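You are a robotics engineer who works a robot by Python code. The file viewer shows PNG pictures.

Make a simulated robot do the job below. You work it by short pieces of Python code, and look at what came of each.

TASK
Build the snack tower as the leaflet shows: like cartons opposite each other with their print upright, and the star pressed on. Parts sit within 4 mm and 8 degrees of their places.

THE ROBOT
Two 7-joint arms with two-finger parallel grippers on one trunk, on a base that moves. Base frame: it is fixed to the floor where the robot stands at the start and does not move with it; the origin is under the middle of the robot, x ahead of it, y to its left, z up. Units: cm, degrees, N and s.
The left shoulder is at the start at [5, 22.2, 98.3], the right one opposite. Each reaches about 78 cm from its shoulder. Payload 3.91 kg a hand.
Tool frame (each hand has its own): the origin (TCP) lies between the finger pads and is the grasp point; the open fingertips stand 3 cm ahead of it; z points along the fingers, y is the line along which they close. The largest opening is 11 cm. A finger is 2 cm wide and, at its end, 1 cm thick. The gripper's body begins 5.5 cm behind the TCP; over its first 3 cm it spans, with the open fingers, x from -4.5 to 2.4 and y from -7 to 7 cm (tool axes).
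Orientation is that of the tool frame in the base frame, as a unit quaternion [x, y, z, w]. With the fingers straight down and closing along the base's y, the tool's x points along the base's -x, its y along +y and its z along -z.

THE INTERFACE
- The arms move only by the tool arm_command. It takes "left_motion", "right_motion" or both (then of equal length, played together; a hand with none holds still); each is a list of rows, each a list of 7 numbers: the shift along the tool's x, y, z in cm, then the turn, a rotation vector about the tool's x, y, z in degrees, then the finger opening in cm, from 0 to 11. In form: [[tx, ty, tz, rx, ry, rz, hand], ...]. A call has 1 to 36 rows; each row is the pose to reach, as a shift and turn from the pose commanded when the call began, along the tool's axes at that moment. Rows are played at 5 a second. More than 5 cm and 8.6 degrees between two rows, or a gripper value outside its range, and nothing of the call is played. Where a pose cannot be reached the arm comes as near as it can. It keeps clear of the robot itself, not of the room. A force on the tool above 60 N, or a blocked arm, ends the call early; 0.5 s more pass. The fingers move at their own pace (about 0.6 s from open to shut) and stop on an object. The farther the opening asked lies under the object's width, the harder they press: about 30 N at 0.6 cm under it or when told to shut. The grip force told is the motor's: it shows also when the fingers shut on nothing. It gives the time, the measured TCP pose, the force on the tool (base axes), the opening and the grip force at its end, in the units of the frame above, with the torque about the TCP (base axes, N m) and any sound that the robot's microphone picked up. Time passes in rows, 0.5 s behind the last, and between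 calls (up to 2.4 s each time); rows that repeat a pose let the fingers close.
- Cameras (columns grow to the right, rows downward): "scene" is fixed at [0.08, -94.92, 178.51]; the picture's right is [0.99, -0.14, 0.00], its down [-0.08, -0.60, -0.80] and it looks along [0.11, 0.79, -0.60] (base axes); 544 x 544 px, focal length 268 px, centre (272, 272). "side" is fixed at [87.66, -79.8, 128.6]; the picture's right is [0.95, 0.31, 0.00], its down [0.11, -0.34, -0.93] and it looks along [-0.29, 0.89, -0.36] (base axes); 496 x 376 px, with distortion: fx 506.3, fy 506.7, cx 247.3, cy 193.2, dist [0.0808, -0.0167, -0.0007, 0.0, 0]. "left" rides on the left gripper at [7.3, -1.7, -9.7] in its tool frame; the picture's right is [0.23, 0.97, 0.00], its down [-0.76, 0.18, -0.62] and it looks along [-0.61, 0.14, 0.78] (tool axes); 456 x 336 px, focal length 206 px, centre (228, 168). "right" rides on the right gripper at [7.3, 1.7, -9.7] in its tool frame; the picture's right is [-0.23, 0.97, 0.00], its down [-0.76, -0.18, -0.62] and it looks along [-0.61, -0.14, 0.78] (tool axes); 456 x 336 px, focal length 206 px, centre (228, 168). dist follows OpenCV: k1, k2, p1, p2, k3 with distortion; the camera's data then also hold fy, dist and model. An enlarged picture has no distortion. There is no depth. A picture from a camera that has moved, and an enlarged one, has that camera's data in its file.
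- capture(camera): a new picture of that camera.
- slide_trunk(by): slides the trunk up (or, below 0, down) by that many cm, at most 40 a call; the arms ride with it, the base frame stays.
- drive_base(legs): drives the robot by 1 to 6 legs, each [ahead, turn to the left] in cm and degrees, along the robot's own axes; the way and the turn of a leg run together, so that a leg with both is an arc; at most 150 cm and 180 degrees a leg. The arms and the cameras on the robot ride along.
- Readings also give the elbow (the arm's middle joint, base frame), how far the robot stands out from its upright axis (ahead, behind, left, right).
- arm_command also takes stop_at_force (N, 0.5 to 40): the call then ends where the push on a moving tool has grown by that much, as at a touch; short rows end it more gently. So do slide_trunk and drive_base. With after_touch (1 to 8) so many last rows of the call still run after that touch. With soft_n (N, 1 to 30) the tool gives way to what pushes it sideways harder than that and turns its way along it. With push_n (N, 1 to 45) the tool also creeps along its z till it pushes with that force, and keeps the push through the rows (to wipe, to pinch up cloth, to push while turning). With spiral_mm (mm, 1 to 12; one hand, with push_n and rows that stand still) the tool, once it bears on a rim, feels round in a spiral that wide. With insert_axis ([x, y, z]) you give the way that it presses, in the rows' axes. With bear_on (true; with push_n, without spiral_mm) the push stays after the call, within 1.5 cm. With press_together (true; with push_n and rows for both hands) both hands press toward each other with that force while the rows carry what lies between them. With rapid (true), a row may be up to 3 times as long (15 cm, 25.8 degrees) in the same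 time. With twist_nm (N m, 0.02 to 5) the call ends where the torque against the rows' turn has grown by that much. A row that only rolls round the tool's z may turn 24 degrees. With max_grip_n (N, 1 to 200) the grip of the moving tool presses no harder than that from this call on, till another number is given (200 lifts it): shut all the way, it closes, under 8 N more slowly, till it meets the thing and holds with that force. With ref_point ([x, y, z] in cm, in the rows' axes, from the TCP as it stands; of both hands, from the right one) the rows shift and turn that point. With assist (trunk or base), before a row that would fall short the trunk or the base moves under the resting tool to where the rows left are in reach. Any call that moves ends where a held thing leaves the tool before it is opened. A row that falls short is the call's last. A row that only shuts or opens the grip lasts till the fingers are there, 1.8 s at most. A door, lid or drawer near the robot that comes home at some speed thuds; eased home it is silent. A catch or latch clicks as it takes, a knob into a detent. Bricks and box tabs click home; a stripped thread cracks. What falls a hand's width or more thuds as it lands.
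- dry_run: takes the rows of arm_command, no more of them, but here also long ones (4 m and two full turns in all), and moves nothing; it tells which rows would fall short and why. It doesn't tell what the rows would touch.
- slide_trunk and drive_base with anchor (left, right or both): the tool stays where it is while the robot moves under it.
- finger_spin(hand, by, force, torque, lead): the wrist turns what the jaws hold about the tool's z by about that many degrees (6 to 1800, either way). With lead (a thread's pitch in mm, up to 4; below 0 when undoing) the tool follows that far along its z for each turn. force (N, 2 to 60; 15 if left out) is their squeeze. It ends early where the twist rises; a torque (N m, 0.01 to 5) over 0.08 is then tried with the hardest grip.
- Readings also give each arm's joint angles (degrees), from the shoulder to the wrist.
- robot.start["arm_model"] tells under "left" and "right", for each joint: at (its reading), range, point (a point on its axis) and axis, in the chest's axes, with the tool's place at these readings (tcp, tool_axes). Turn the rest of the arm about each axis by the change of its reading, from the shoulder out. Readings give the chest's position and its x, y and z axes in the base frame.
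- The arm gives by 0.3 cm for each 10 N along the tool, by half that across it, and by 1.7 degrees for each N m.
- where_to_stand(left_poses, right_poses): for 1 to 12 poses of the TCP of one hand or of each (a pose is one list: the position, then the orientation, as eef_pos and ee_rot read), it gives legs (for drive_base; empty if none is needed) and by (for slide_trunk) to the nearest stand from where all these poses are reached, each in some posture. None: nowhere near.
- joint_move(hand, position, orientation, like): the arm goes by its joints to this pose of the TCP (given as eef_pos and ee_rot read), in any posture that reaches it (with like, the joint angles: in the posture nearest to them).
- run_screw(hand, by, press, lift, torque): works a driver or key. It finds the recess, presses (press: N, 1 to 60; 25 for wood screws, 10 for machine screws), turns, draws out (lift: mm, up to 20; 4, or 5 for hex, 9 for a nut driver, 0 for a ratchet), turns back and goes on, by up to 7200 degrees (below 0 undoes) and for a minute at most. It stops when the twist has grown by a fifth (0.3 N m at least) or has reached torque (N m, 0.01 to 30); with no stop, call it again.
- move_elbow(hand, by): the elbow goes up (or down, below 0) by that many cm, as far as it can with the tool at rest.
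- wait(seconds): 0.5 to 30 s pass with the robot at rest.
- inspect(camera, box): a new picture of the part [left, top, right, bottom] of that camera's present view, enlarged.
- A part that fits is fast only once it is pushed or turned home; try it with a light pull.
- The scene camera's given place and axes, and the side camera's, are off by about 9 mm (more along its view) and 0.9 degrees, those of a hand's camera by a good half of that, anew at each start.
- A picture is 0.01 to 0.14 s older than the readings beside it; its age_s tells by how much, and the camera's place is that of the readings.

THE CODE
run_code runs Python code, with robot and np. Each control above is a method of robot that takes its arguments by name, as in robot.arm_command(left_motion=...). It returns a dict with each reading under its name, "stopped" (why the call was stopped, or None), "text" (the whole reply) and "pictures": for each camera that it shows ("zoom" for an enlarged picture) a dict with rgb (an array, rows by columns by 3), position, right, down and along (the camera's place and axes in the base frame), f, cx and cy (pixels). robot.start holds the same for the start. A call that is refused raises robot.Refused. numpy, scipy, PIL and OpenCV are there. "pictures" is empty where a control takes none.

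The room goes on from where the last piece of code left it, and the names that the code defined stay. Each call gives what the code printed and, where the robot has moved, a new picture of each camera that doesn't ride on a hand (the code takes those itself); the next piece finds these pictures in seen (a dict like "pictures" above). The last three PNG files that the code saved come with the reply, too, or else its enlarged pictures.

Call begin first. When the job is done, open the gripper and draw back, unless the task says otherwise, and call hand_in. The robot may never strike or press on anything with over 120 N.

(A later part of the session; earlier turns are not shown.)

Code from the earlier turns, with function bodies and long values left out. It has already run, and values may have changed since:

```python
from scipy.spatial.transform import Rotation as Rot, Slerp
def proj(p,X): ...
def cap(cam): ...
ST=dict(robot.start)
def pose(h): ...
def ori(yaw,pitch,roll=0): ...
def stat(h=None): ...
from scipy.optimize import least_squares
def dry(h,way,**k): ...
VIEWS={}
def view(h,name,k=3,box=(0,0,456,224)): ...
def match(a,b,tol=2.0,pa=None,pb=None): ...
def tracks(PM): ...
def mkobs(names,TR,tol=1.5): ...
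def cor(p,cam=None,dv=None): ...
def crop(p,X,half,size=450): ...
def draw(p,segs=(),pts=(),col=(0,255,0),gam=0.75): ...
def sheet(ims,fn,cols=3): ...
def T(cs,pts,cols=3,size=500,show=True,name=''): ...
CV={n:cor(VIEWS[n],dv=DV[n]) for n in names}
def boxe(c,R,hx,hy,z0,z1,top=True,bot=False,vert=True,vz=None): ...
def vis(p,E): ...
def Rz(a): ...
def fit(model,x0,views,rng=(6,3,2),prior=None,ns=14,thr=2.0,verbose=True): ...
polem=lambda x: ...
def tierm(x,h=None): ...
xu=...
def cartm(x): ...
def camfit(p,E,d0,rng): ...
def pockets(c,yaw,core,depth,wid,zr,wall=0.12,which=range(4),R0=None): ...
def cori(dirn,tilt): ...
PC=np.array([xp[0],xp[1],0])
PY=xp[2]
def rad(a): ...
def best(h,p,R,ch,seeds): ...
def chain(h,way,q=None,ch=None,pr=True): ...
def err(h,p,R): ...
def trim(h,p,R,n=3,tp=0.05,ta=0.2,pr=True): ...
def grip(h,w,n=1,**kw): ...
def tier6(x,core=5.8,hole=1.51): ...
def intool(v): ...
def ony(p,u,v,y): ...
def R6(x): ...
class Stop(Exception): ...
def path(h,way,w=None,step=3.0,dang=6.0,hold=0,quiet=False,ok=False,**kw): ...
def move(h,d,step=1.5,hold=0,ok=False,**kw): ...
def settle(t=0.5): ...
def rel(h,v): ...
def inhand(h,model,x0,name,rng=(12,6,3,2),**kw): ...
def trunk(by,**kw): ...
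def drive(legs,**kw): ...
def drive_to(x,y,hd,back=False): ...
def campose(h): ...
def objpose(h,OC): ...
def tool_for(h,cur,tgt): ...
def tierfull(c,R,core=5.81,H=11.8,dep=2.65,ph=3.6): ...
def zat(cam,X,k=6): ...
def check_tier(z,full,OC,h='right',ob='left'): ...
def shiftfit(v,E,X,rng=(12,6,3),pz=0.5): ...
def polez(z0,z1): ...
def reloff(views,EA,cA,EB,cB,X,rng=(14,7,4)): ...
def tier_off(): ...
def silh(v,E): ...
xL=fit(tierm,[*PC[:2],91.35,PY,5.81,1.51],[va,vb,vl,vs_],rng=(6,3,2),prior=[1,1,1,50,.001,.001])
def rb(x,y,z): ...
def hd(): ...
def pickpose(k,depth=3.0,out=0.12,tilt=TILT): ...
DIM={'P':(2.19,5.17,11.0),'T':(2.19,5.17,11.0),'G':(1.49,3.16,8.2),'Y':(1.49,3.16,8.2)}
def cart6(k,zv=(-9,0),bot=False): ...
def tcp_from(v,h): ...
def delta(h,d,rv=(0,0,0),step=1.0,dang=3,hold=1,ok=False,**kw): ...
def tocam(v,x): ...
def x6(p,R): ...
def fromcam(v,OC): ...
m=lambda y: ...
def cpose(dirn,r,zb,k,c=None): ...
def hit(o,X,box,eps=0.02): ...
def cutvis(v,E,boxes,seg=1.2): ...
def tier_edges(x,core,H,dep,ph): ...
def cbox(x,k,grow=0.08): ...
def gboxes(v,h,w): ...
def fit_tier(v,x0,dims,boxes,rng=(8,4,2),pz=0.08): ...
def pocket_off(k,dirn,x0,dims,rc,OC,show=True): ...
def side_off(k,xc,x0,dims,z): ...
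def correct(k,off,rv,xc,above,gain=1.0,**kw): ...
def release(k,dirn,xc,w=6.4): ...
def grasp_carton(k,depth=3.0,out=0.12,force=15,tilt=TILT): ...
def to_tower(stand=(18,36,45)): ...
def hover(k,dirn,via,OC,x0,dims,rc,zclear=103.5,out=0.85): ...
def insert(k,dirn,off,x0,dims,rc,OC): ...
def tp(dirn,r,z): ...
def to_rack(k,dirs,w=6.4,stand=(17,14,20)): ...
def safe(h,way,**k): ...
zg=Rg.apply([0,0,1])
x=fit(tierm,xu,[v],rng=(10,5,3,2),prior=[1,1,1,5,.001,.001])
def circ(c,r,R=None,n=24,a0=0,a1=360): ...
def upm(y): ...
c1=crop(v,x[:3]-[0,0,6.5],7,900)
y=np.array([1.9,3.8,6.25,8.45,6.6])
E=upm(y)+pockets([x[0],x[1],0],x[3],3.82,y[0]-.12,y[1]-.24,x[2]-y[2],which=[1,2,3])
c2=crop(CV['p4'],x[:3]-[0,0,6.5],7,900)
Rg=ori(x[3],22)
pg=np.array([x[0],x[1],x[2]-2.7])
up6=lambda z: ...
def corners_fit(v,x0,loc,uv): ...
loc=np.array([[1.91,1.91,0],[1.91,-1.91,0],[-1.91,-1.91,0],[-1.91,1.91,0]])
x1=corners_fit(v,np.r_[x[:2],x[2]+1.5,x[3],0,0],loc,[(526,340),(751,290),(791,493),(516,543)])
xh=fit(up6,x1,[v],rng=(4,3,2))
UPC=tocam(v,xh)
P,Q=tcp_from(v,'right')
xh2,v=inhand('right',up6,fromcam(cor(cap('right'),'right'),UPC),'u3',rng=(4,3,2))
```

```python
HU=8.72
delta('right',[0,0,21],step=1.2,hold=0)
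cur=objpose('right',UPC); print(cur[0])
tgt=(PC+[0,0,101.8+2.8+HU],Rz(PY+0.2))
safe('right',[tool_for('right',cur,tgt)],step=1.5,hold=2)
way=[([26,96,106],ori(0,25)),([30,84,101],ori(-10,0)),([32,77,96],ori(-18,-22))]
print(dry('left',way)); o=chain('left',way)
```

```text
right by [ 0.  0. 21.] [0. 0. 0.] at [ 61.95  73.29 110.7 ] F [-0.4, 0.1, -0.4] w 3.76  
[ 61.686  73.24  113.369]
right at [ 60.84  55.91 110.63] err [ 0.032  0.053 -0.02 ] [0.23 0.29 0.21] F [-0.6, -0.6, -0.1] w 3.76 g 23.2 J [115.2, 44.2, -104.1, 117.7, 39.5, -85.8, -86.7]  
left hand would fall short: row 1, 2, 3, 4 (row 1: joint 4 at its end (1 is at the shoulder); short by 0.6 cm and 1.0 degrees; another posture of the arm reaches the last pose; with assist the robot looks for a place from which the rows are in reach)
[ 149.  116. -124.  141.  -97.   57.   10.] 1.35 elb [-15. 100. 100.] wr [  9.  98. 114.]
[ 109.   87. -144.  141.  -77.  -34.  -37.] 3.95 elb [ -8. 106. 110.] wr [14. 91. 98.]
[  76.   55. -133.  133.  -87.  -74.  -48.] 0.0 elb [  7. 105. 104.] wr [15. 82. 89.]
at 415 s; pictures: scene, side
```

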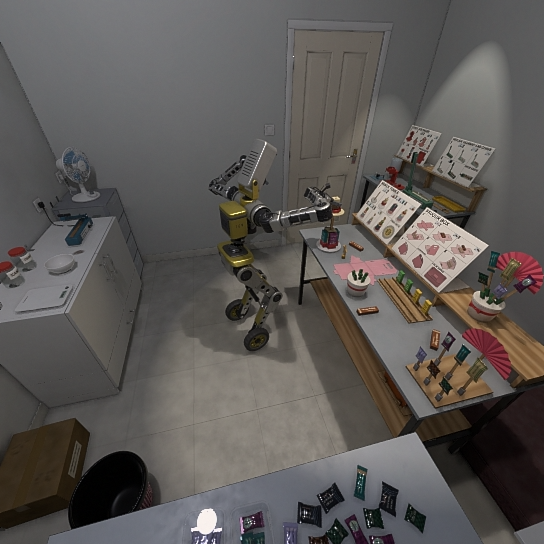

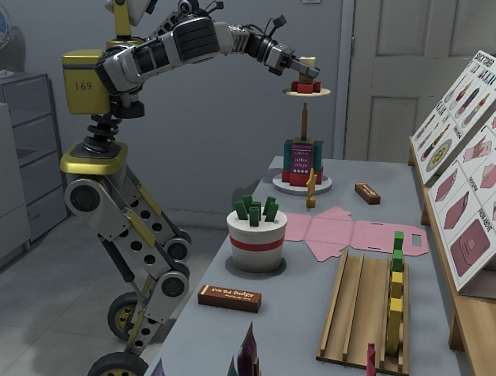

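```python
way=[([36,98,108],ori(5,30)),([42,86,102],ori(-8,2)),([39,74,96],ori(-14,-22))]
print(dry('left',way)); o=chain('left',way)
safe('left',way,hold=2)
def upfull(c,R):
    E=boxe(c,R,1.91,1.91,-8.47,0,vz=(-6.2,0))
    for k in range(4):
        Rk=R*Rz(90*k); E+=boxe(c+Rk.apply([1.91+.95,0,0]),Rk,.95,1.9,-8.47,-6.25,bot=True)
    return E
def up_off():
    cur=objpose('right',UPC); zb=cur[0][2]-HU; X=PC+[0,0,zb-1]
    vs=[crop(zat('left',X,3),X,8,800),crop(zat('side',X,6),X,8,800)]
    o=reloff(vs,upfull(*cur),cur[0]+cur[1].apply([0,0,-7.3]),polez(93,min(zb-2,99)),PC,X); print('off',o,'bottom',zb,'tilt',np.degrees((cur[1]*Rz(PY).inv()).as_rotvec())); return o
o=up_off()
```

```text
every row is in reach
[ 122.   84. -108.  129. -112.   48.   39.] 0.0 elb [ -7. 106. 112.] wr [ 20.  97. 118.]
[  18.   48.  -24.  132. -161.   34.   35.] 0.01 elb [ -1. 100.  91.] wr [ 23.  89. 103.]
[  -7.   20.  -29.  124. -161.   -4.   -5.] 0.0 elb [-5. 85. 82.] wr [22. 78. 89.]
left at [38.84 73.92 96.08] err [-0.16 -0.08  0.08] [0.03 0.08 0.27] F [0.9, -0.3, -0.3] w 11.01 g 0.0 J [-7.1, 19.5, -28.8, 124.7, -159.4, -3.7, -6.8]  
  lat [0.555 0.832] shift A -0.052 B -0.229 rel 0.244
  lat [-0.98  -0.198] shift A -0.132 B 0.024 rel -0.162
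off [0.122 0.212] bottom 104.4505288708058 tilt [0.088 0.215 0.53 ]
at 421 s; pictures: scene, side, a.png
```

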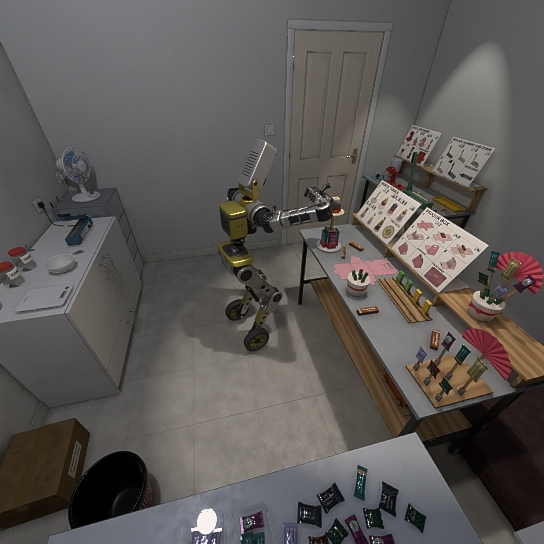

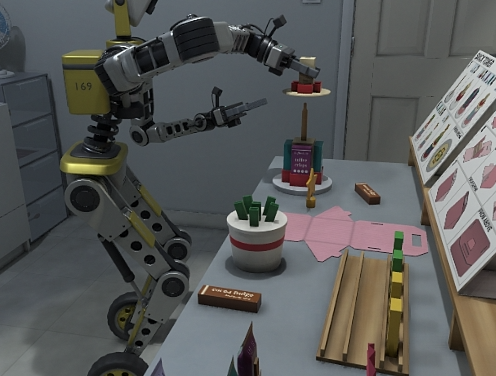

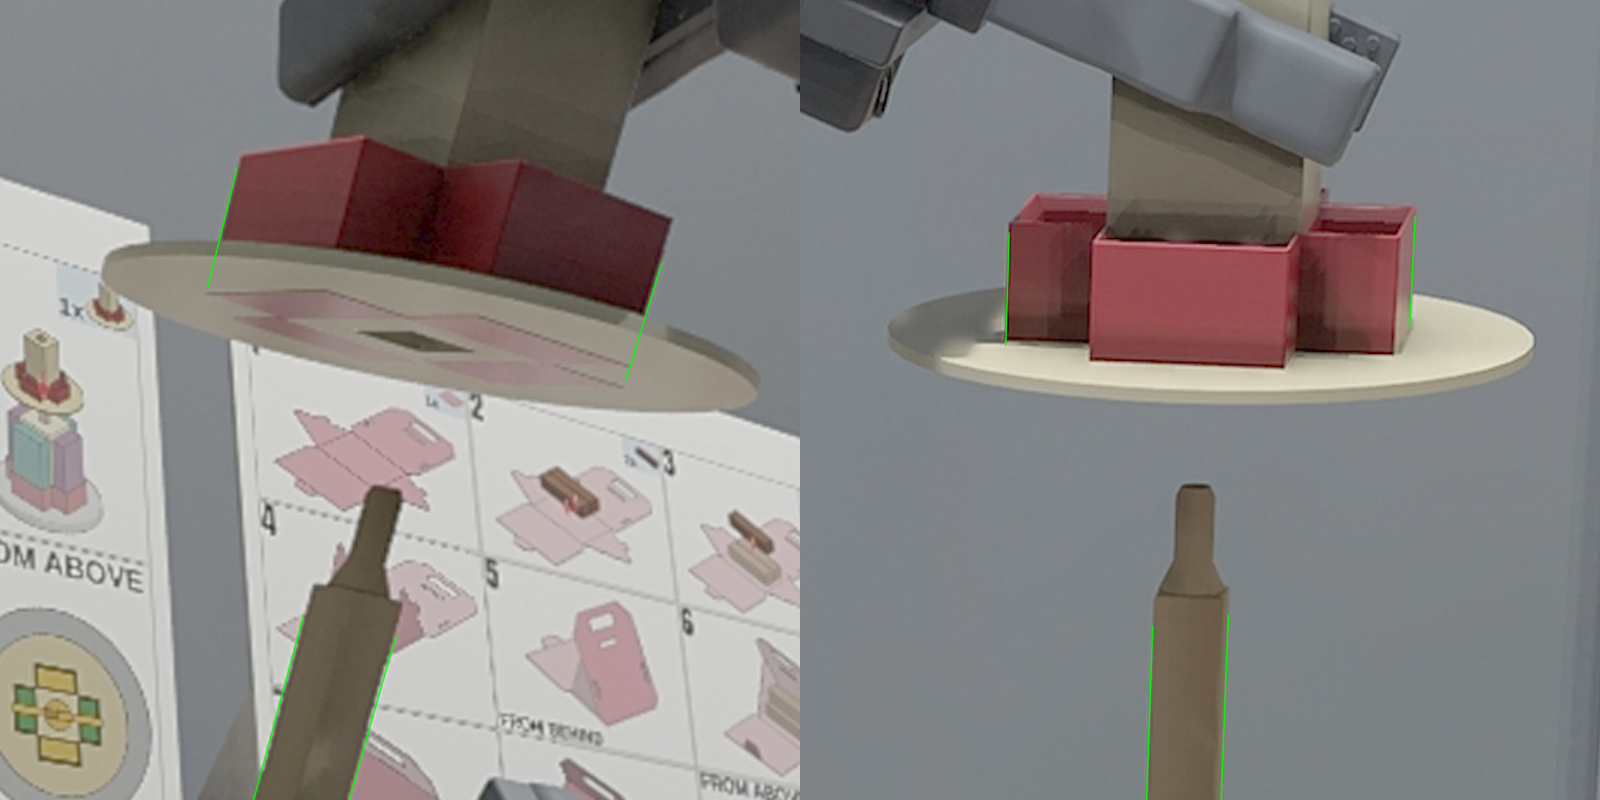

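```python
delta('right',[-o[0],-o[1],-1.8],[0,0,-0.3],step=0.6,hold=2,stop_at_force=4)
o=up_off()
delta('right',[-o[0],-o[1],-0.2],hold=1)
delta('right',[0,0,-1.7],step=0.35,hold=2,stop_at_force=3)
o=up_off()
```

```text
right by [-0.12 -0.21 -1.8 ] [ 0.   0.  -0.3] at [ 60.81  55.7  108.7 ] F [-0.2, -0.2, -0.8] w 3.76  
  lat [0.556 0.831] shift A -0.127 B -0.205 rel -0.031
  lat [-0.98  -0.198] shift A -0.072 B 0.01 rel 0.047
off [-0.046 -0.006] bottom 102.70475150301077 tilt [0.257 0.239 0.119]
right by [ 0.05  0.01 -0.2 ] [0. 0. 0.] at [ 60.72  55.71 108.47] F [0.0, 0.4, -0.4] w 3.76  
right by [ 0.   0.  -1.7] [0. 0. 0.] at [ 60.83  55.64 106.79] F [0.4, 0.5, -0.5] w 3.76  
  lat [0.556 0.831] shift A -0.211 B -0.204 rel -0.004
  lat [-0.98  -0.198] shift A -0.021 B 0.003 rel -0.02
off [ 0.024 -0.02 ] bottom 100.86194668816384 tilt [0.155 0.226 0.069]
at 425 s; pictures: scene, side, a.png
```

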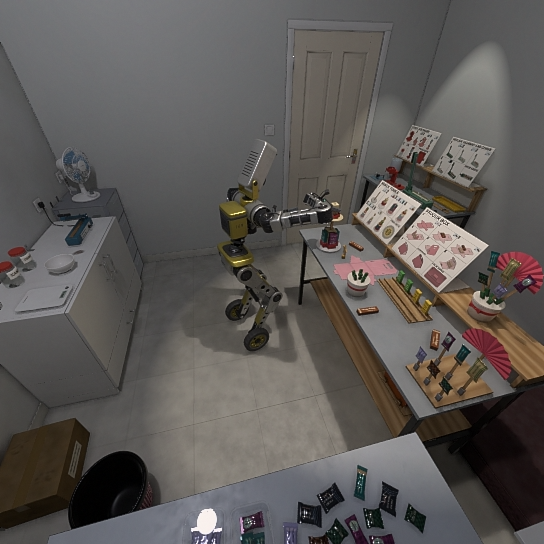

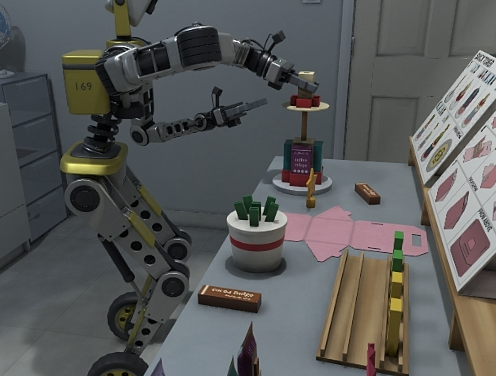

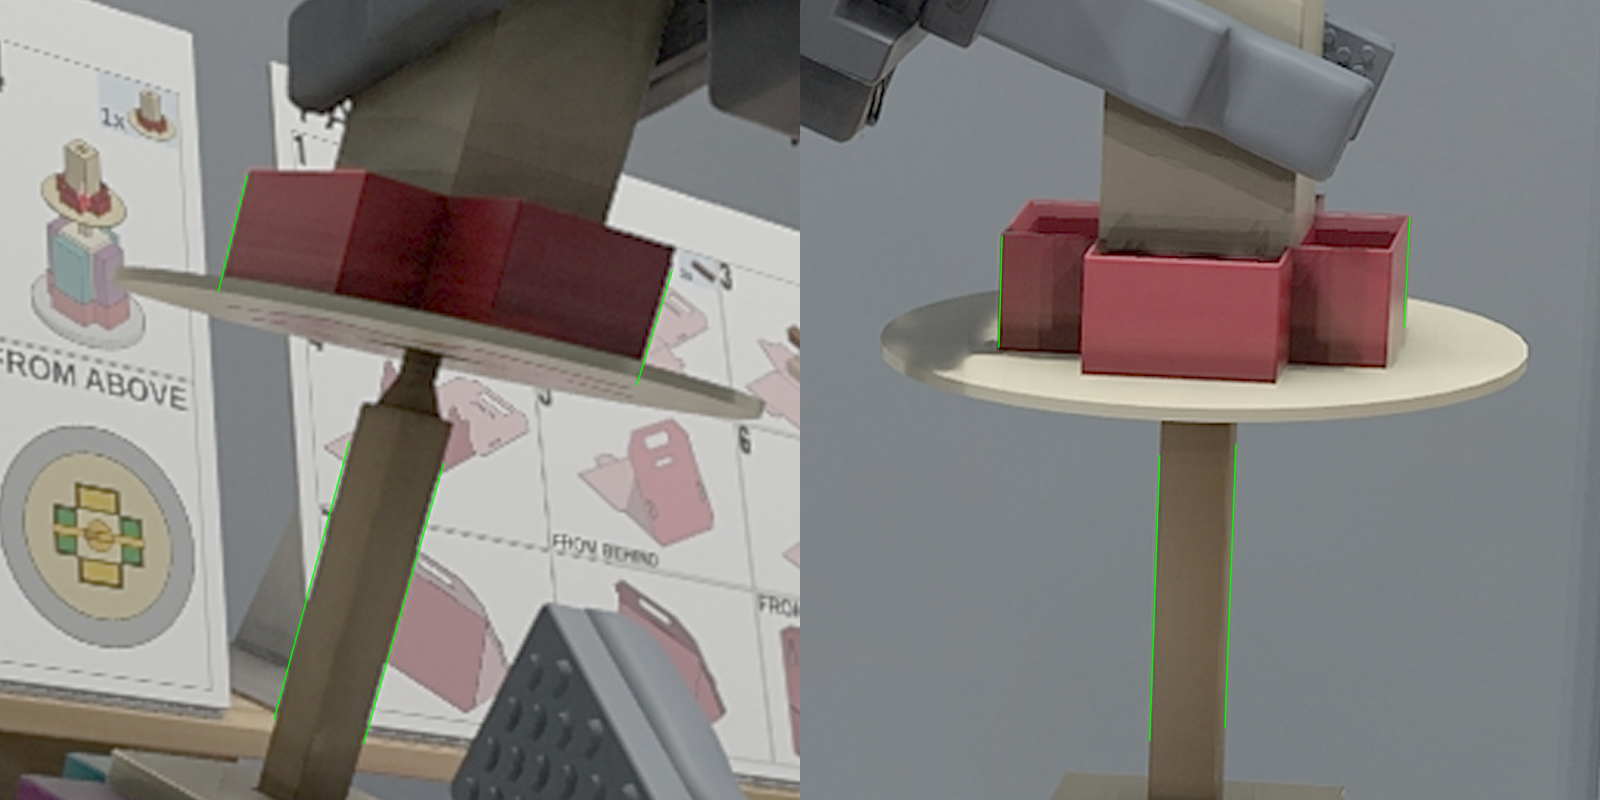

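```python
delta('right',[-0.02,0.02,-2.5],step=0.3,hold=1,stop_at_force=3.5)
delta('right',[0,0,-6],step=0.5,hold=1,stop_at_force=4)
r=delta('right',[0,0,-1.6],step=0.15,hold=1,stop_at_force=3.5,ok=True)
cur=objpose('right',UPC); print('top',cur[0],'bottom',cur[0][2]-HU)
X=PC+[0,0,93]; sheet([crop(zat('left',X,2),X,11,800),crop(zat('side',X,4),X,11,800)],'a.png',2)
```

```text
right by [-0.02  0.02 -2.5 ] [0. 0. 0.] at [ 60.74  55.61 104.28] F [-0.6, -0.5, -0.7] w 3.76  
right by [ 0.  0. -6.] [0. 0. 0.] at [60.77 55.75 98.37] F [0.1, 0.4, -0.5] w 3.76  
right by [ 0.   0.  -1.6] [0. 0. 0.] at [60.77 55.74 97.39] F [0.7, -0.1, -0.5] w 3.76 stopped in row 9 (right hand): the force on the tool changed by as much as was asked; the commanded pose now lies on the row's line, as far along as the tool got 
top [ 60.54   55.916 100.054] bottom 91.33437728084782
at 432 s; pictures: scene, side, a.png
```

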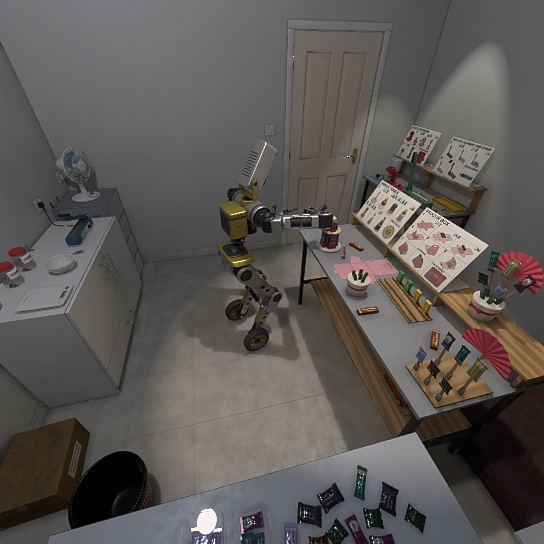

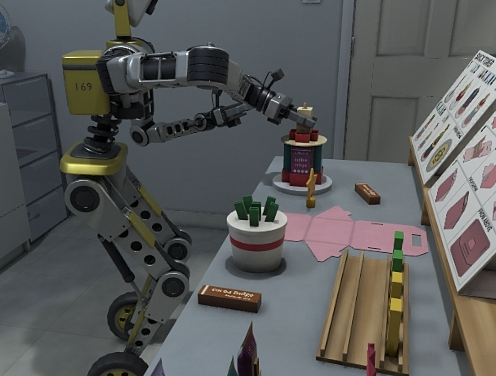

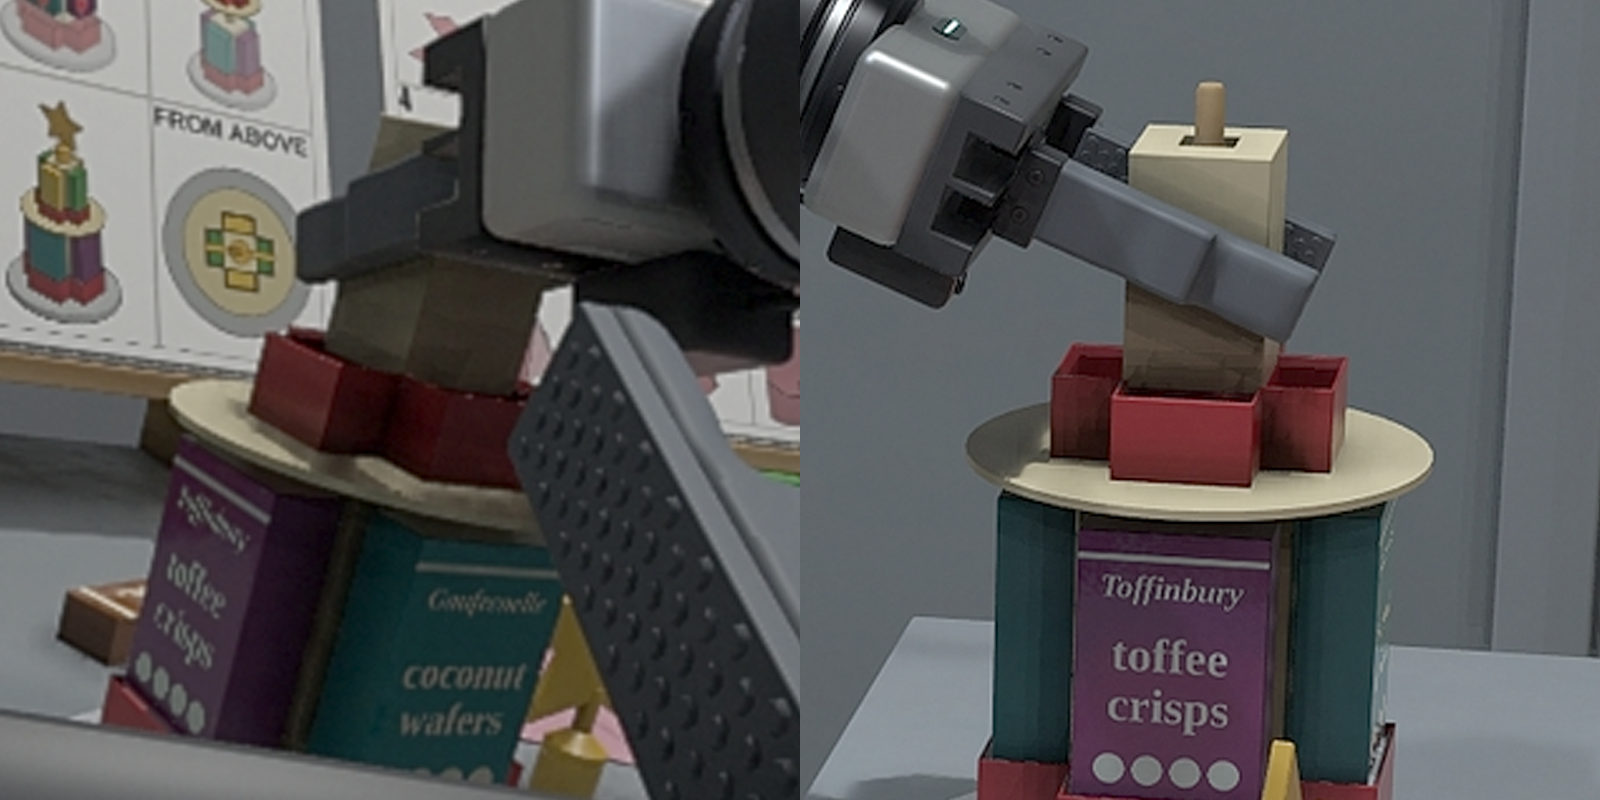

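```python
grip('right',6.5,3)
safe('left',[([42,86,102],ori(-8,2)),([34,98,108],ori(10,30)),(rb(38,38,110),ori(hd()-10,40))])
zt=pose('right')[1].apply([0,0,1])
delta('right',-7*zt,step=1.2,hold=2)
va=cor(view('right','s4'))
delta('right',[0,0,7],step=2,hold=2)
vb=cor(view('right','s5')); vs_=zat('side',PC+[0,0,96],6)
UP=dict(core=3.82,H=8.47,dep=1.9,ph=2.22)
xU0=np.array([xL[0],xL[1],100.06,PY+0.1])
fs=[fit_tier(q,xU0,UP,gboxes(q,'right',6.5) if q is not vs_ else []) for q in (va,vb,vs_)]
xU=np.mean([f[0] for f in fs],0); print(xU)
sheet([draw(c,vis(c,f[1])) for c,f in zip([crop(q,PC+[0,0,96],7,600) for q in (va,vb,vs_)],fs)],'a.png',3)
```

```text
right grip w 6.49 g 0.1 F [-0.7, -0.2, 0.5] p [60.76, 55.74, 97.38] None
left at [ 24.06 104.02 109.98] err [-0.015 -0.021 -0.02 ] [-0.02 -0.09 -0.18] F [0.0, 0.4, -0.1] w 11.01 g 0.0 J [16.6, 61.1, 34.3, 129.0, -102.9, 100.3, 15.5]  
right by [-6.48 -0.51  2.6 ] [0. 0. 0.] at [54.3  55.1  99.88] F [1.0, 0.3, 0.1] w 6.49  
right by [0. 0. 7.] [0. 0. 0.] at [ 54.34  55.18 106.97] F [-0.7, 0.4, -0.1] w 6.49  
fit [-0.093 -0.03   0.095 -0.017] n 201 med 0.4 inl 0.82
fit [-0.084  0.101  0.085 -0.054] n 147 med 0.23 inl 0.92
fit [-0.041 -0.08   0.086 -0.311] n 224 med 0.32 inl 0.91
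[ 60.533  55.767 100.148   4.523]
at 439 s; pictures: scene, side, a.png
```

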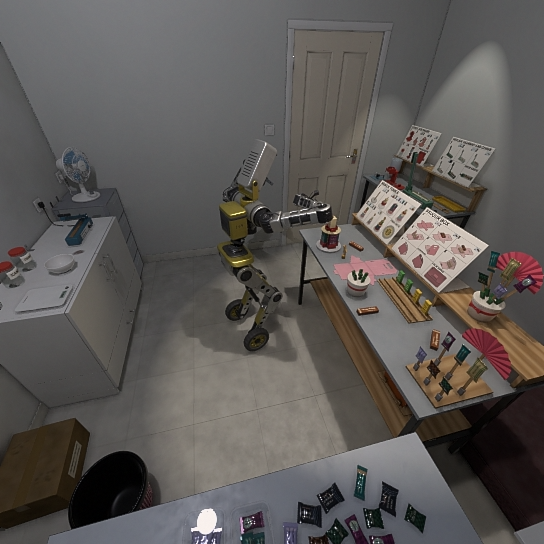

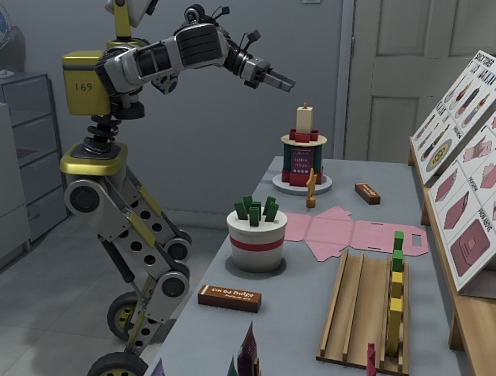

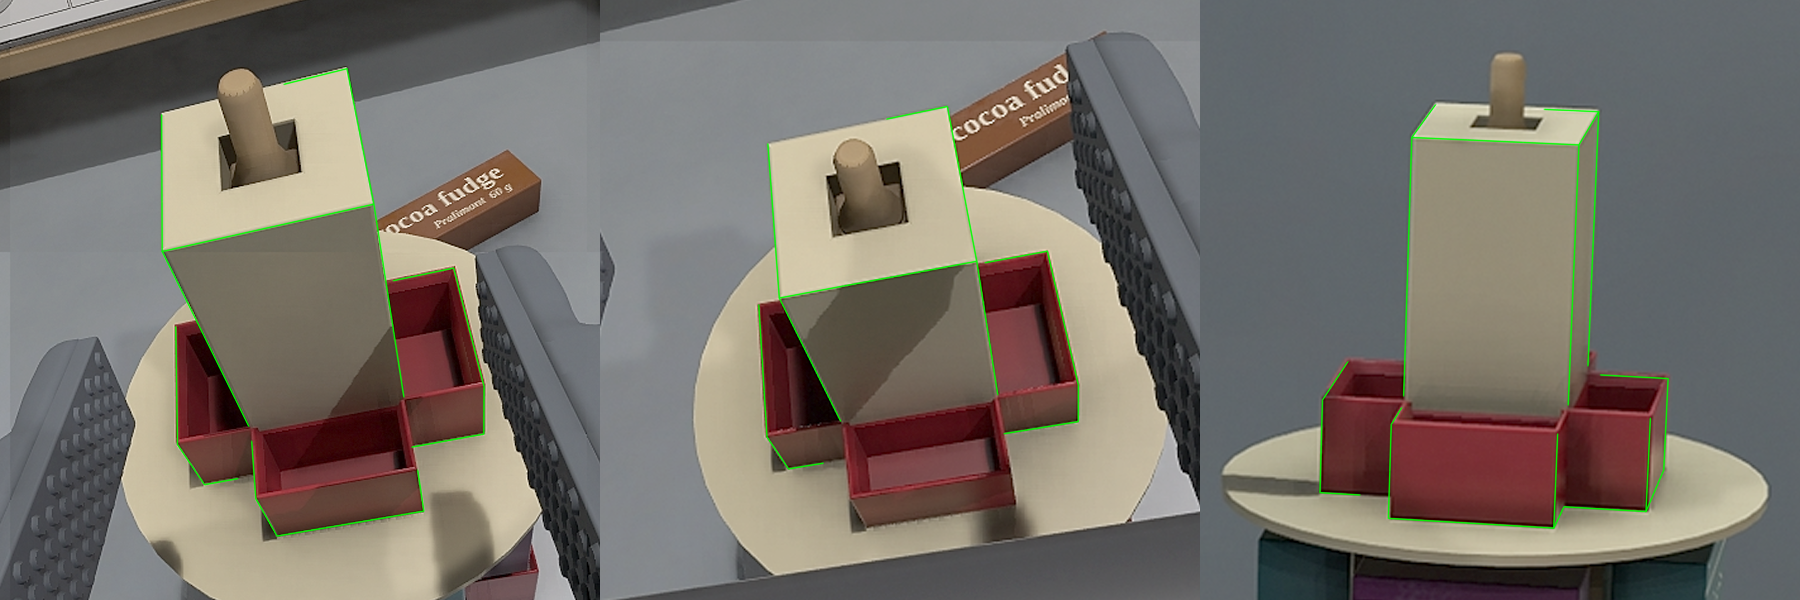

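```python
xU=np.array([60.54,55.78,100.12,4.6]); TILT=10; SM=dict(depth=2.6,out=0.42,tilt=10)
trunk(9.5)
drive_to(19,11,30,back=True); stat()
p,R=pickpose('Y2',**SM)
way=[([72,0,116],ori(5,55,0)),([76,-6,112],ori(1,80,90)),(p+[-2,0,16],R),(p+[0,0,6],R),(p,R)]
print(dry('right',way)); o=chain('right',way)
```

```text
trunk [3.32, 54.32, 119.49] [-43.8, 4.5] w 11.01 6.49 None
base [3.57, 54.62, 110.4] chest [3.32, 54.32, 119.5] L [-45.74, 76.36, 119.44] R [3.88, 105.45, 116.48] w 11.01 6.49 None
base [19.96, 10.4, 110.7] chest [19.7, 10.55, 119.54] L [-29.53, 32.58, 119.42] R [20.23, 61.57, 116.53] w 11.01 6.49 None
base [20.01, 10.64, 29.9] chest [19.69, 10.57, 119.54] L [33.68, 62.39, 119.41] R [70.22, 18.09, 116.46] w 11.01 6.49 None
left p [ 33.68  62.39 119.41] q [ 0.892  0.159  0.416 -0.074] F [0.6, 0.0, 0.0] w 11.01 g 0.1 J [16.2, 61.6, 34.3, 129.3, -103.0, 100.0, 16.2] elb [4.12, 58.09, 107.06]
right p [ 70.22  18.09 116.46] q [ 0.823  0.092  0.557 -0.06 ] F [-0.1, 0.1, -1.5] w 6.49 g 0.1 J [112.4, 44.0, -104.1, 131.8, 36.9, -97.3, -77.2] elb [63.03, -12.57, 127.52]
base [20.01, 10.64, 29.9] chest [19.69, 10.57, 119.54] out [51.9, 29.3, 55.9, 47.9] stopped None t 452.3
right hand would fall short: row 12 (row 12: joint 1, 7 at its end (1 is at the shoulder); short by 1.1 cm and 0.0 degrees; another posture of the arm reaches the last pose; with assist the robot looks for a place from which the rows are in reach)
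[ 120.   79.  -95.  128.   76.  -95. -110.] 0.0 elb [ 55. -28. 123.] wr [ 61.  -1. 132.]
[ 116.   79.  -98.  104.   91. -100.  -37.] 0.0 elb [ 55. -28. 123.] wr [ 73.  -6. 131.]
[ 104.   76. -104.   78.   88.  -82.   30.] 0.0 elb [ 57. -26. 121.] wr [ 83. -13. 122.]
[  91.   70. -107.   69.   91.  -66.   27.] 0.0 elb [ 59. -24. 119.] wr [ 85. -13. 112.]
[  83.   66. -108.   64.   94.  -57.   26.] 0.0 elb [ 60. -23. 117.] wr [ 85. -13. 106.]
at 452 s; pictures: scene, side
```

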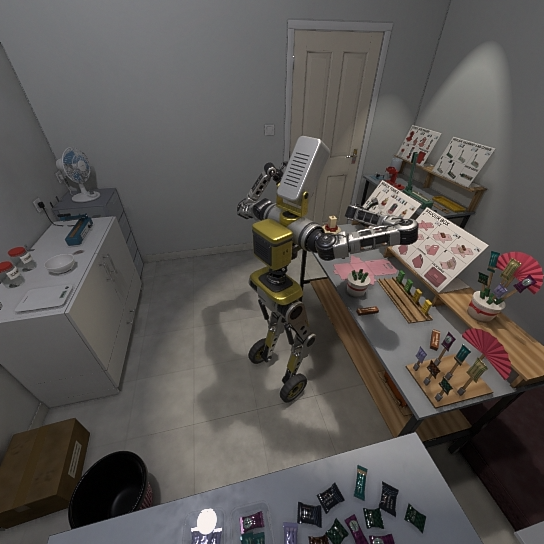

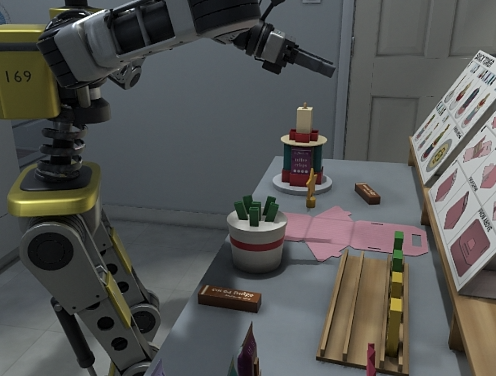

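```python
safe('right',way[:2],w=5.0,dang=7,quiet=True); safe('right',way[2:4],dang=7,hold=2)
DIM['G']=DIM['Y']=(1.49,3.18,8.06)
OC=grasp_carton('Y2',force=12,**SM)
v=cor(VIEWS['c2']); x=fromcam(v,OC); sv=zat('side',x[:3]-[0,0,4],5)
m=lambda y: boxe(y[:3],R6(y),y[7]/2,y[8]/2,-y[6],0,vz=(-y[6],-3),bot=True)
y=fit(m,np.r_[x,8.06,1.49,3.18],[v,sv],rng=(7,4,2))
sheet([draw(c,vis(c,m(y))) for c in [crop(sv,x[:3]-[0,0,4],6,700)]],'b.png',1)
```

```text
right at [ 87.76 -12.9   92.95] err [-0.048 -0.117 -0.131] [-0.04 -0.33 -0.08] F [0.1, -0.7, -0.3] w 4.99 g 0.1 J [87.4, 70.3, -103.3, 69.2, 89.8, -65.9, 27.9]  
fit [ 88.616 -12.773  86.8     1.352   0.007  -0.005] n 80 med 0.25 inl 1.0
  seen - known [-0.133 -0.022  0.073 -0.566  0.007 -0.005]
right by [-0.06 -0.02 -2.25] [ 0.22  0.33 -0.44] at [ 87.74 -12.89  90.74] F [0.1, 0.1, 0.1] w 4.99  
right by [ 0.   0.  -3.6] [0. 0. 0.] at [ 87.8  -13.01  86.96] F [-0.2, 0.1, 0.1] w 4.99  
right grip w 3.17 g 11.4 F [0.2, 0.4, -0.2] p [87.7, -12.94, 87.12] None
right by [0. 0. 3.] [0. 0. 0.] at [ 87.64 -12.86  90.21] F [0.8, 0.6, -0.4] w 3.17  
fit [ 88.682 -13.085  89.751   1.437   0.251  -0.542] n 94 med 0.25 inl 0.88
  in hand - expected [ 0.054 -0.095 -0.075  0.163  0.307 -0.612]
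fit [ 88.791 -13.095  89.676   1.528   0.394   0.76    7.827   1.516   3.195] n 154 med 0.31 inl 0.87
at 468 s; pictures: scene, side, a.png, b.png
```

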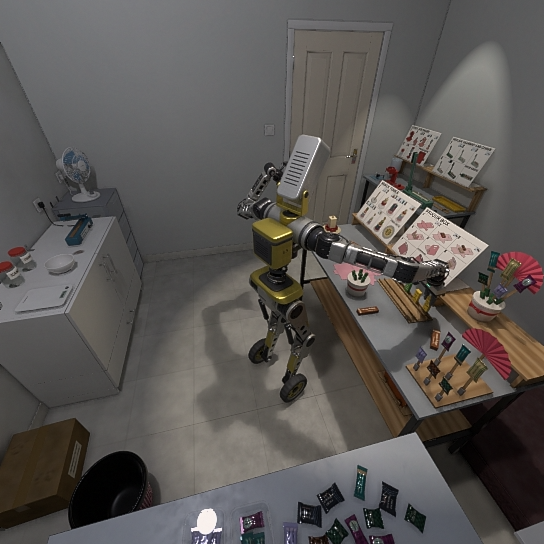

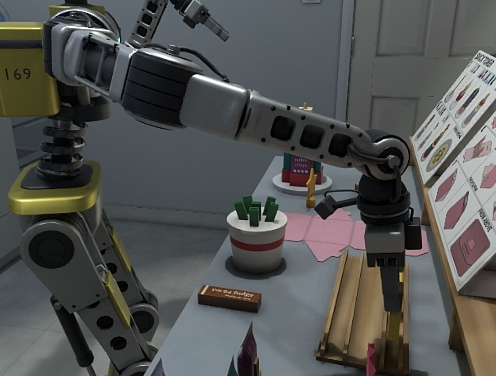

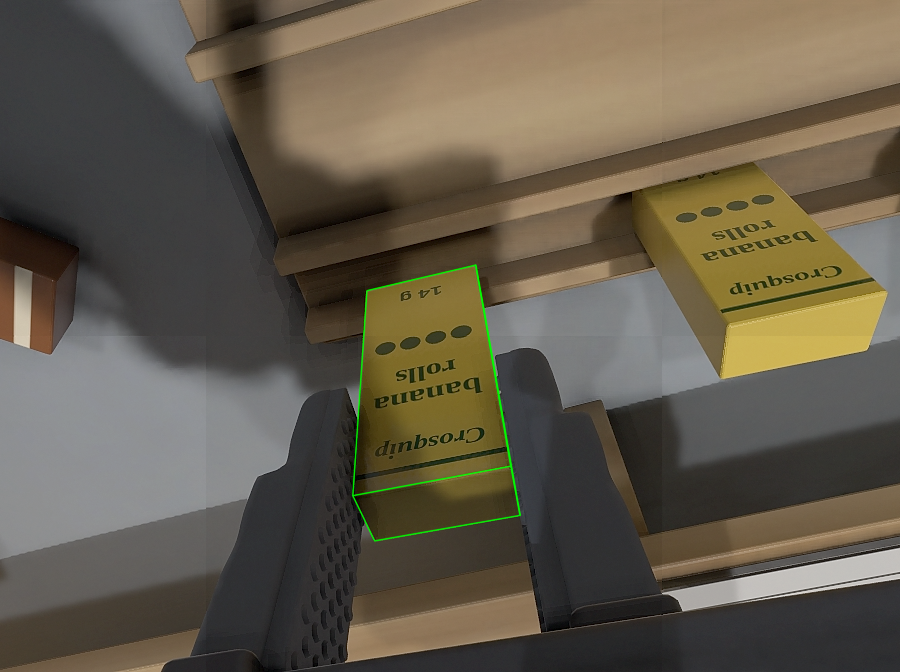

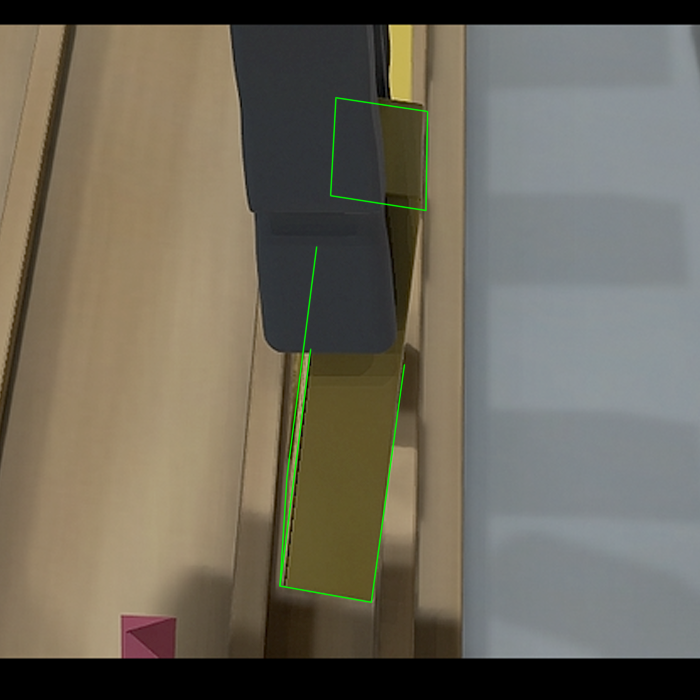

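```python
Es=lambda y: cutvis(sv,boxe([y[0],x[1],y[1]],R6([0,0,0,x[3],0,y[2]]),1.49/2,3.18/2,-y[3],0,vz=(-y[3],-3),bot=True),gboxes(v,'right',3.18)) 
ms=lambda y: [e for e in boxe([y[0],x[1],y[1]],R6([0,0,0,x[3],0,y[2]]),1.49/2,3.18/2,-y[3],0,vz=(-y[3],-3),bot=True,top=False)]+[(np.array([y[0]+.3,x[1]+s*1.59,y[1]]),np.array([y[0]+.72,x[1]+s*1.59,y[1]]),None) for s in (1,-1)]
ys=fit(ms,[88.72,89.8,0,8.0],[sv],rng=(6,4,2))
for H in (7.9,8.0,8.1):
    DIM['Y']=(1.49,3.2,H); print(H,end=' '); x2=fit(cart6('Y',(-H,-3),True),x,[v],rng=(5,3,2))
DIM['G']=DIM['Y']=(1.49,3.2,7.96)
x2=fit(cart6('Y',(-7.96,-3),True),x,[v],rng=(5,3,2),prior=[1,1,1,5,.3,.3]); OC=tocam(v,x2)
def to_tower(stand=(18,36,45)):
    delta('right',[0,0,101-pose('right')[0][2]],step=1.5,hold=0)
    R=pose('right')[1]
    path('right',[(pose('right')[0]+[-4,0,11],R),(rb(48,-28,114),R)],step=2,quiet=True)
    drive_to(*stand); stat('right')
to_tower()
```

```text
fit [88.734 89.822  0.074  7.949] n 47 med 0.14 inl 0.91
7.9 fit [ 88.765 -13.097  89.689   1.664   0.374   0.436] n 94 med 0.2 inl 0.89
8.0 fit [ 88.762 -13.095  89.69    1.614   0.306   0.033] n 94 med 0.2 inl 0.89
8.1 fit [ 88.745 -13.094  89.7     1.491   0.244  -0.44 ] n 94 med 0.28 inl 0.96
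fit [ 88.764 -13.095  89.689   1.647   0.324   0.196] n 94 med 0.19 inl 0.89
right by [ 0.    0.   10.79] [0. 0. 0.] at [ 87.64 -12.89 101.02] F [0.8, 0.1, 0.2] w 3.17  
base [19.55, 10.69, 93.6] chest [19.72, 10.52, 119.99] L [-20.87, 45.94, 119.3] R [44.51, 60.51, 113.87] w 11.01 3.17 None
base [17.98, 35.99, 94.0] chest [18.03, 36.12, 119.97] L [-22.59, 71.18, 119.39] R [42.59, 86.1, 113.91] w 11.01 3.17 None
base [17.94, 36.0, 44.5] chest [18.02, 36.14, 119.97] L [18.13, 89.72, 119.41] R [71.93, 50.03, 113.93] w 11.01 3.17 None
right p [ 71.93  50.03 113.93] q [-0.141  0.986  0.011  0.085] F [-0.3, -0.3, -0.6] w 3.17 g 11.5 J [108.2, 52.2, -91.2, 94.9, 93.0, -99.0, 70.5] elb [65.97, 21.23, 126.06]
base [17.94, 36.0, 44.5] chest [18.02, 36.14, 119.97] out [52.2, 29.3, 55.7, 50.8] stopped None t 482.1
at 482 s; pictures: scene, side
```

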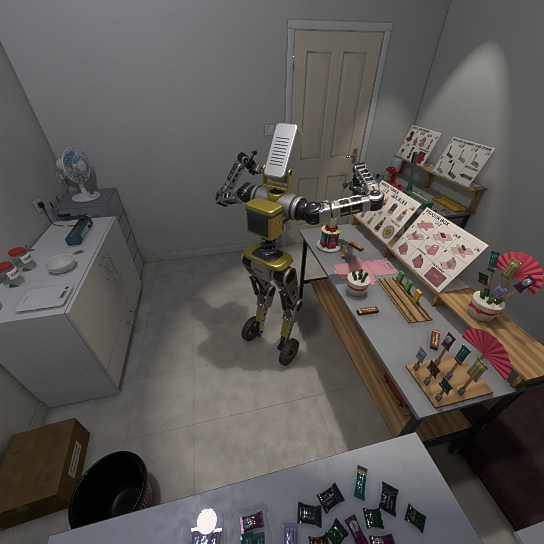

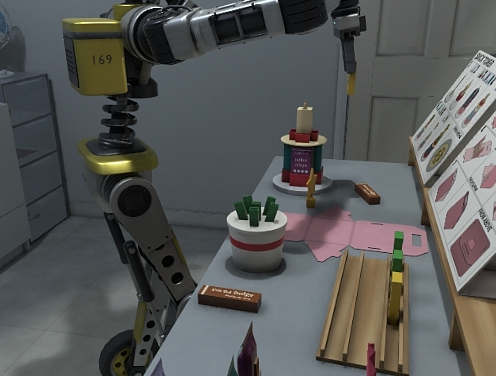

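```python
DIM['G']=DIM['Y']=(1.49,3.2,8.0)
x2=fit(cart6('Y',(-8,-3),True),x2,[v],rng=(3,2),prior=[1,1,1,5,.3,.3]); OC=tocam(v,x2)
U0=xU[3]; RU=2.78
path('right',[(np.array([72,48,113.5]),cori(280,TILT))],dang=6,quiet=True)
off,rv,xc,xt,im=hover('Y',U0,[(np.array([70,52,113.]),cori(U0,TILT))],OC,xU,UP,RU,zclear=103.5,out=0.8)
correct('Y',off,rv,xc,0.8)
off,rv,xc,xt,im=pocket_off('Y',U0,xU,UP,RU,OC)
sv=crop(zat('side',PC+[2,0,98],6),PC+[2,0,98],6,672)
sheet([im,draw(sv)],'a.png',2)
```

```text
fit [ 88.765 -13.096  89.688   1.519   0.298   0.05 ] n 94 med 0.24 inl 0.89
right at [ 65.08  56.06 103.68] err [-0.12  -0.042  0.167] [-0.09  0.14  0.25] F [-0.2, -1.0, 0.2] w 3.17 g 11.3 J [91.2, 41.1, -86.9, 87.2, 100.8, -94.2, -93.2]  
fit [-0.079 -0.019  0.194  0.095] n 77 med 0.32 inl 0.91
  radial 0.619 lateral 0.110 above rim 1.11 turn needed [ 0.05 -0.07 -0.05]
right by [-0.62 -0.17 -0.31] [ 0.05 -0.07 -0.05] at [ 64.47  56.01 103.4 ] F [-0.1, -1.1, -1.1] w 3.17  
fit [-0.005  0.024  0.147  0.17 ] n 77 med 0.44 inl 0.99
  radial 0.003 lateral 0.023 above rim 0.81 turn needed [-0.13 -0.12 -0.  ]
at 494 s; pictures: scene, side, a.png
```

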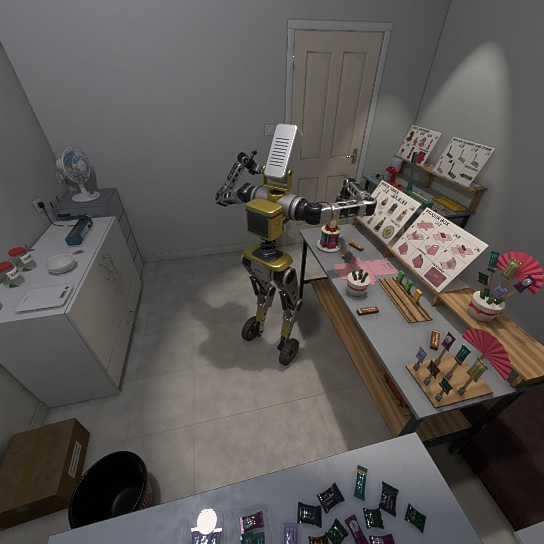

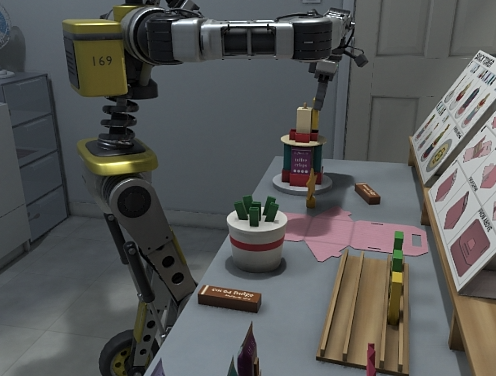

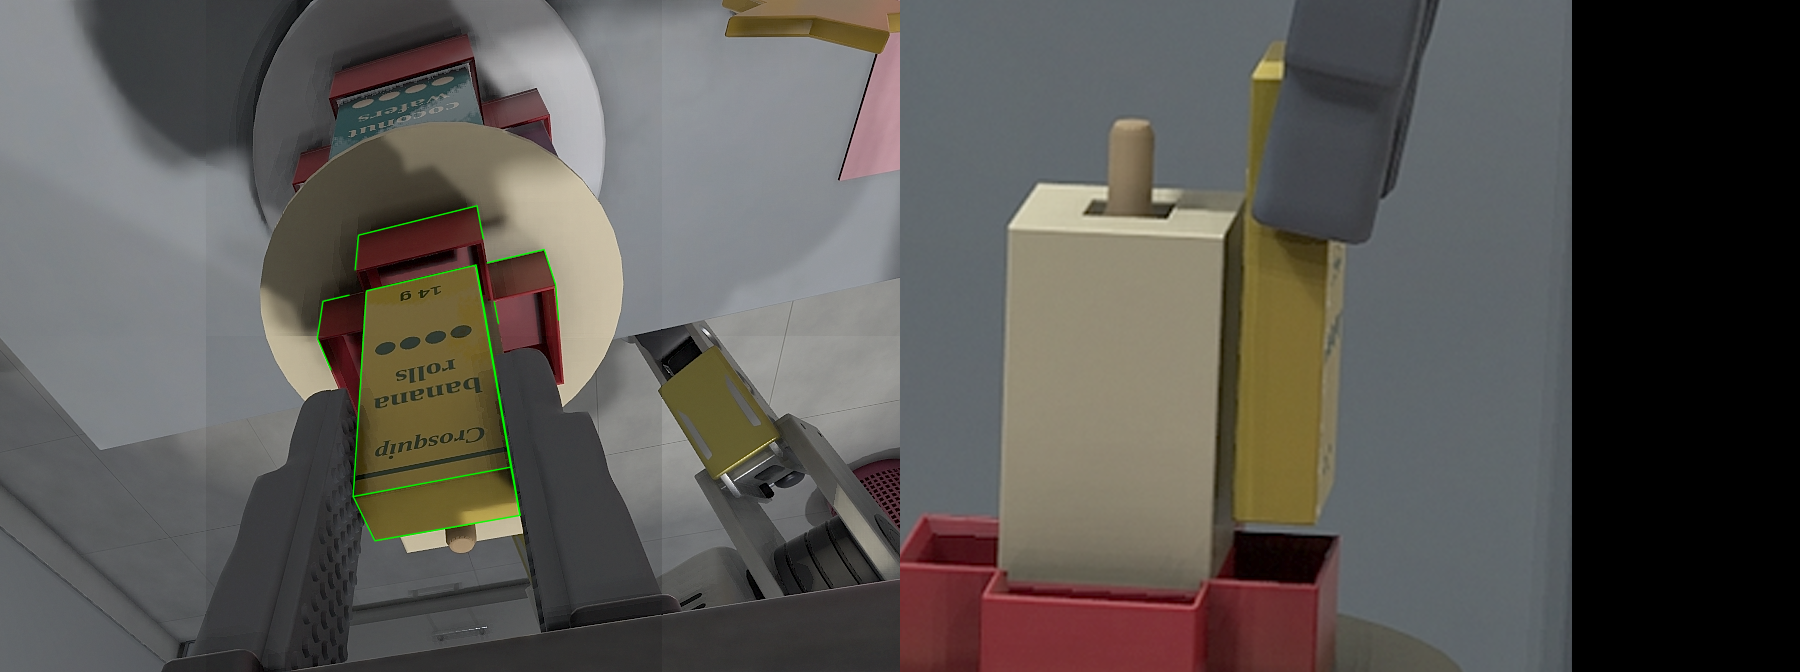

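```python
def side_gap(k,xc,x0,dims,sgn,zc,half=5):
    "sgn=+1 far pocket, -1 near: radial place of the carton's bottom from its near narrow face"
    X=np.array([x0[0]+sgn*dims['core']*0.4,x0[1],zc]); sv=crop(zat('side',X,6),X,half,800); t,w,H=DIM[k[0]]
    Rk=Rz(x0[3]); c=np.array(x0[:3]); h=dims['core']/2; zb=xc[2]-H
    core=[(c+Rk.apply([s*h,-h,-dims['H']+dims['ph']+.8]),c+Rk.apply([s*h,-h,-.3]),None) for s in(1,-1)]
    lat,b=shiftfit(sv,core,X,(14,7,4),0.001)
    out=[]
    for g in (-0.15,0,0.15,0.3):
        cc=np.array([x0[0],x0[1],0])+Rk.apply([sgn*(h+t/2+0.15+g),0,0])+lat*b[0]
        E=[(cc+Rk.apply([s*t/2,-w/2,zb+.2]),cc+Rk.apply([s*t/2,-w/2,zb+3.5]),None) for s in(1,-1)]
        _,a=shiftfit(sv,E,X,(7,5,3),0.001)
        out.append(h+t/2+0.15+g+sgn*a[0]/(lat@rad(x0[3]))*1.0)
    print('  side radial',np.round(out,3))
    r=np.median(out); cc=np.array([x0[0],x0[1],0])+Rk.apply([sgn*r,0,0])+lat*b[0]
    E=[(cc+Rk.apply([s*t/2,-w/2,zb+.2]),cc+Rk.apply([s*t/2,-w/2,zb+3.5]),None) for s in(1,-1)]
    return r,draw(sv,[(p+lat*b[0],q+lat*b[0]) for p,q,_ in core]+[e[:2] for e in E])
r,im2=side_gap('Y',xc,xU,UP,1,97)
sheet([im2],'a.png',1)
```

```text
side radial [2.615 2.961 2.978 3.181]
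at 494 s; pictures: a.png
```

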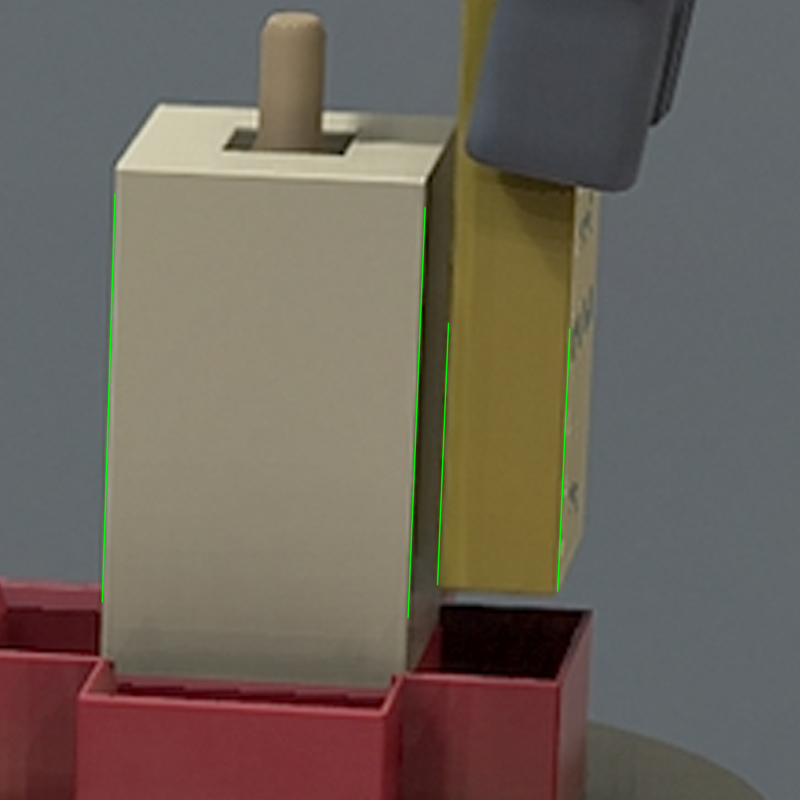

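```python
delta('right',-0.18*rad(U0)+[0,0,-0.2],hold=2,stop_at_force=2.5)
RU=2.60
off,rv,xc,xt,im=pocket_off('Y',U0,xU,UP,RU,OC)
r,im2=side_gap('Y',xc,xU,UP,1,97)
sheet([im,im2],'a.png',2)
```

```text
right by [-0.18 -0.01 -0.2 ] [0. 0. 0.] at [ 64.37  55.8  103.08] F [0.8, 0.2, -0.7] w 3.17  
fit [ 0.006 -0.049  0.236  0.173] n 77 med 0.39 inl 0.94
  radial 0.057 lateral -0.040 above rim 0.59 turn needed [ 0.01 -0.22 -0.03]
  side radial [2.615 2.839 2.842 3.116]
at 495 s; pictures: scene, side, a.png
```

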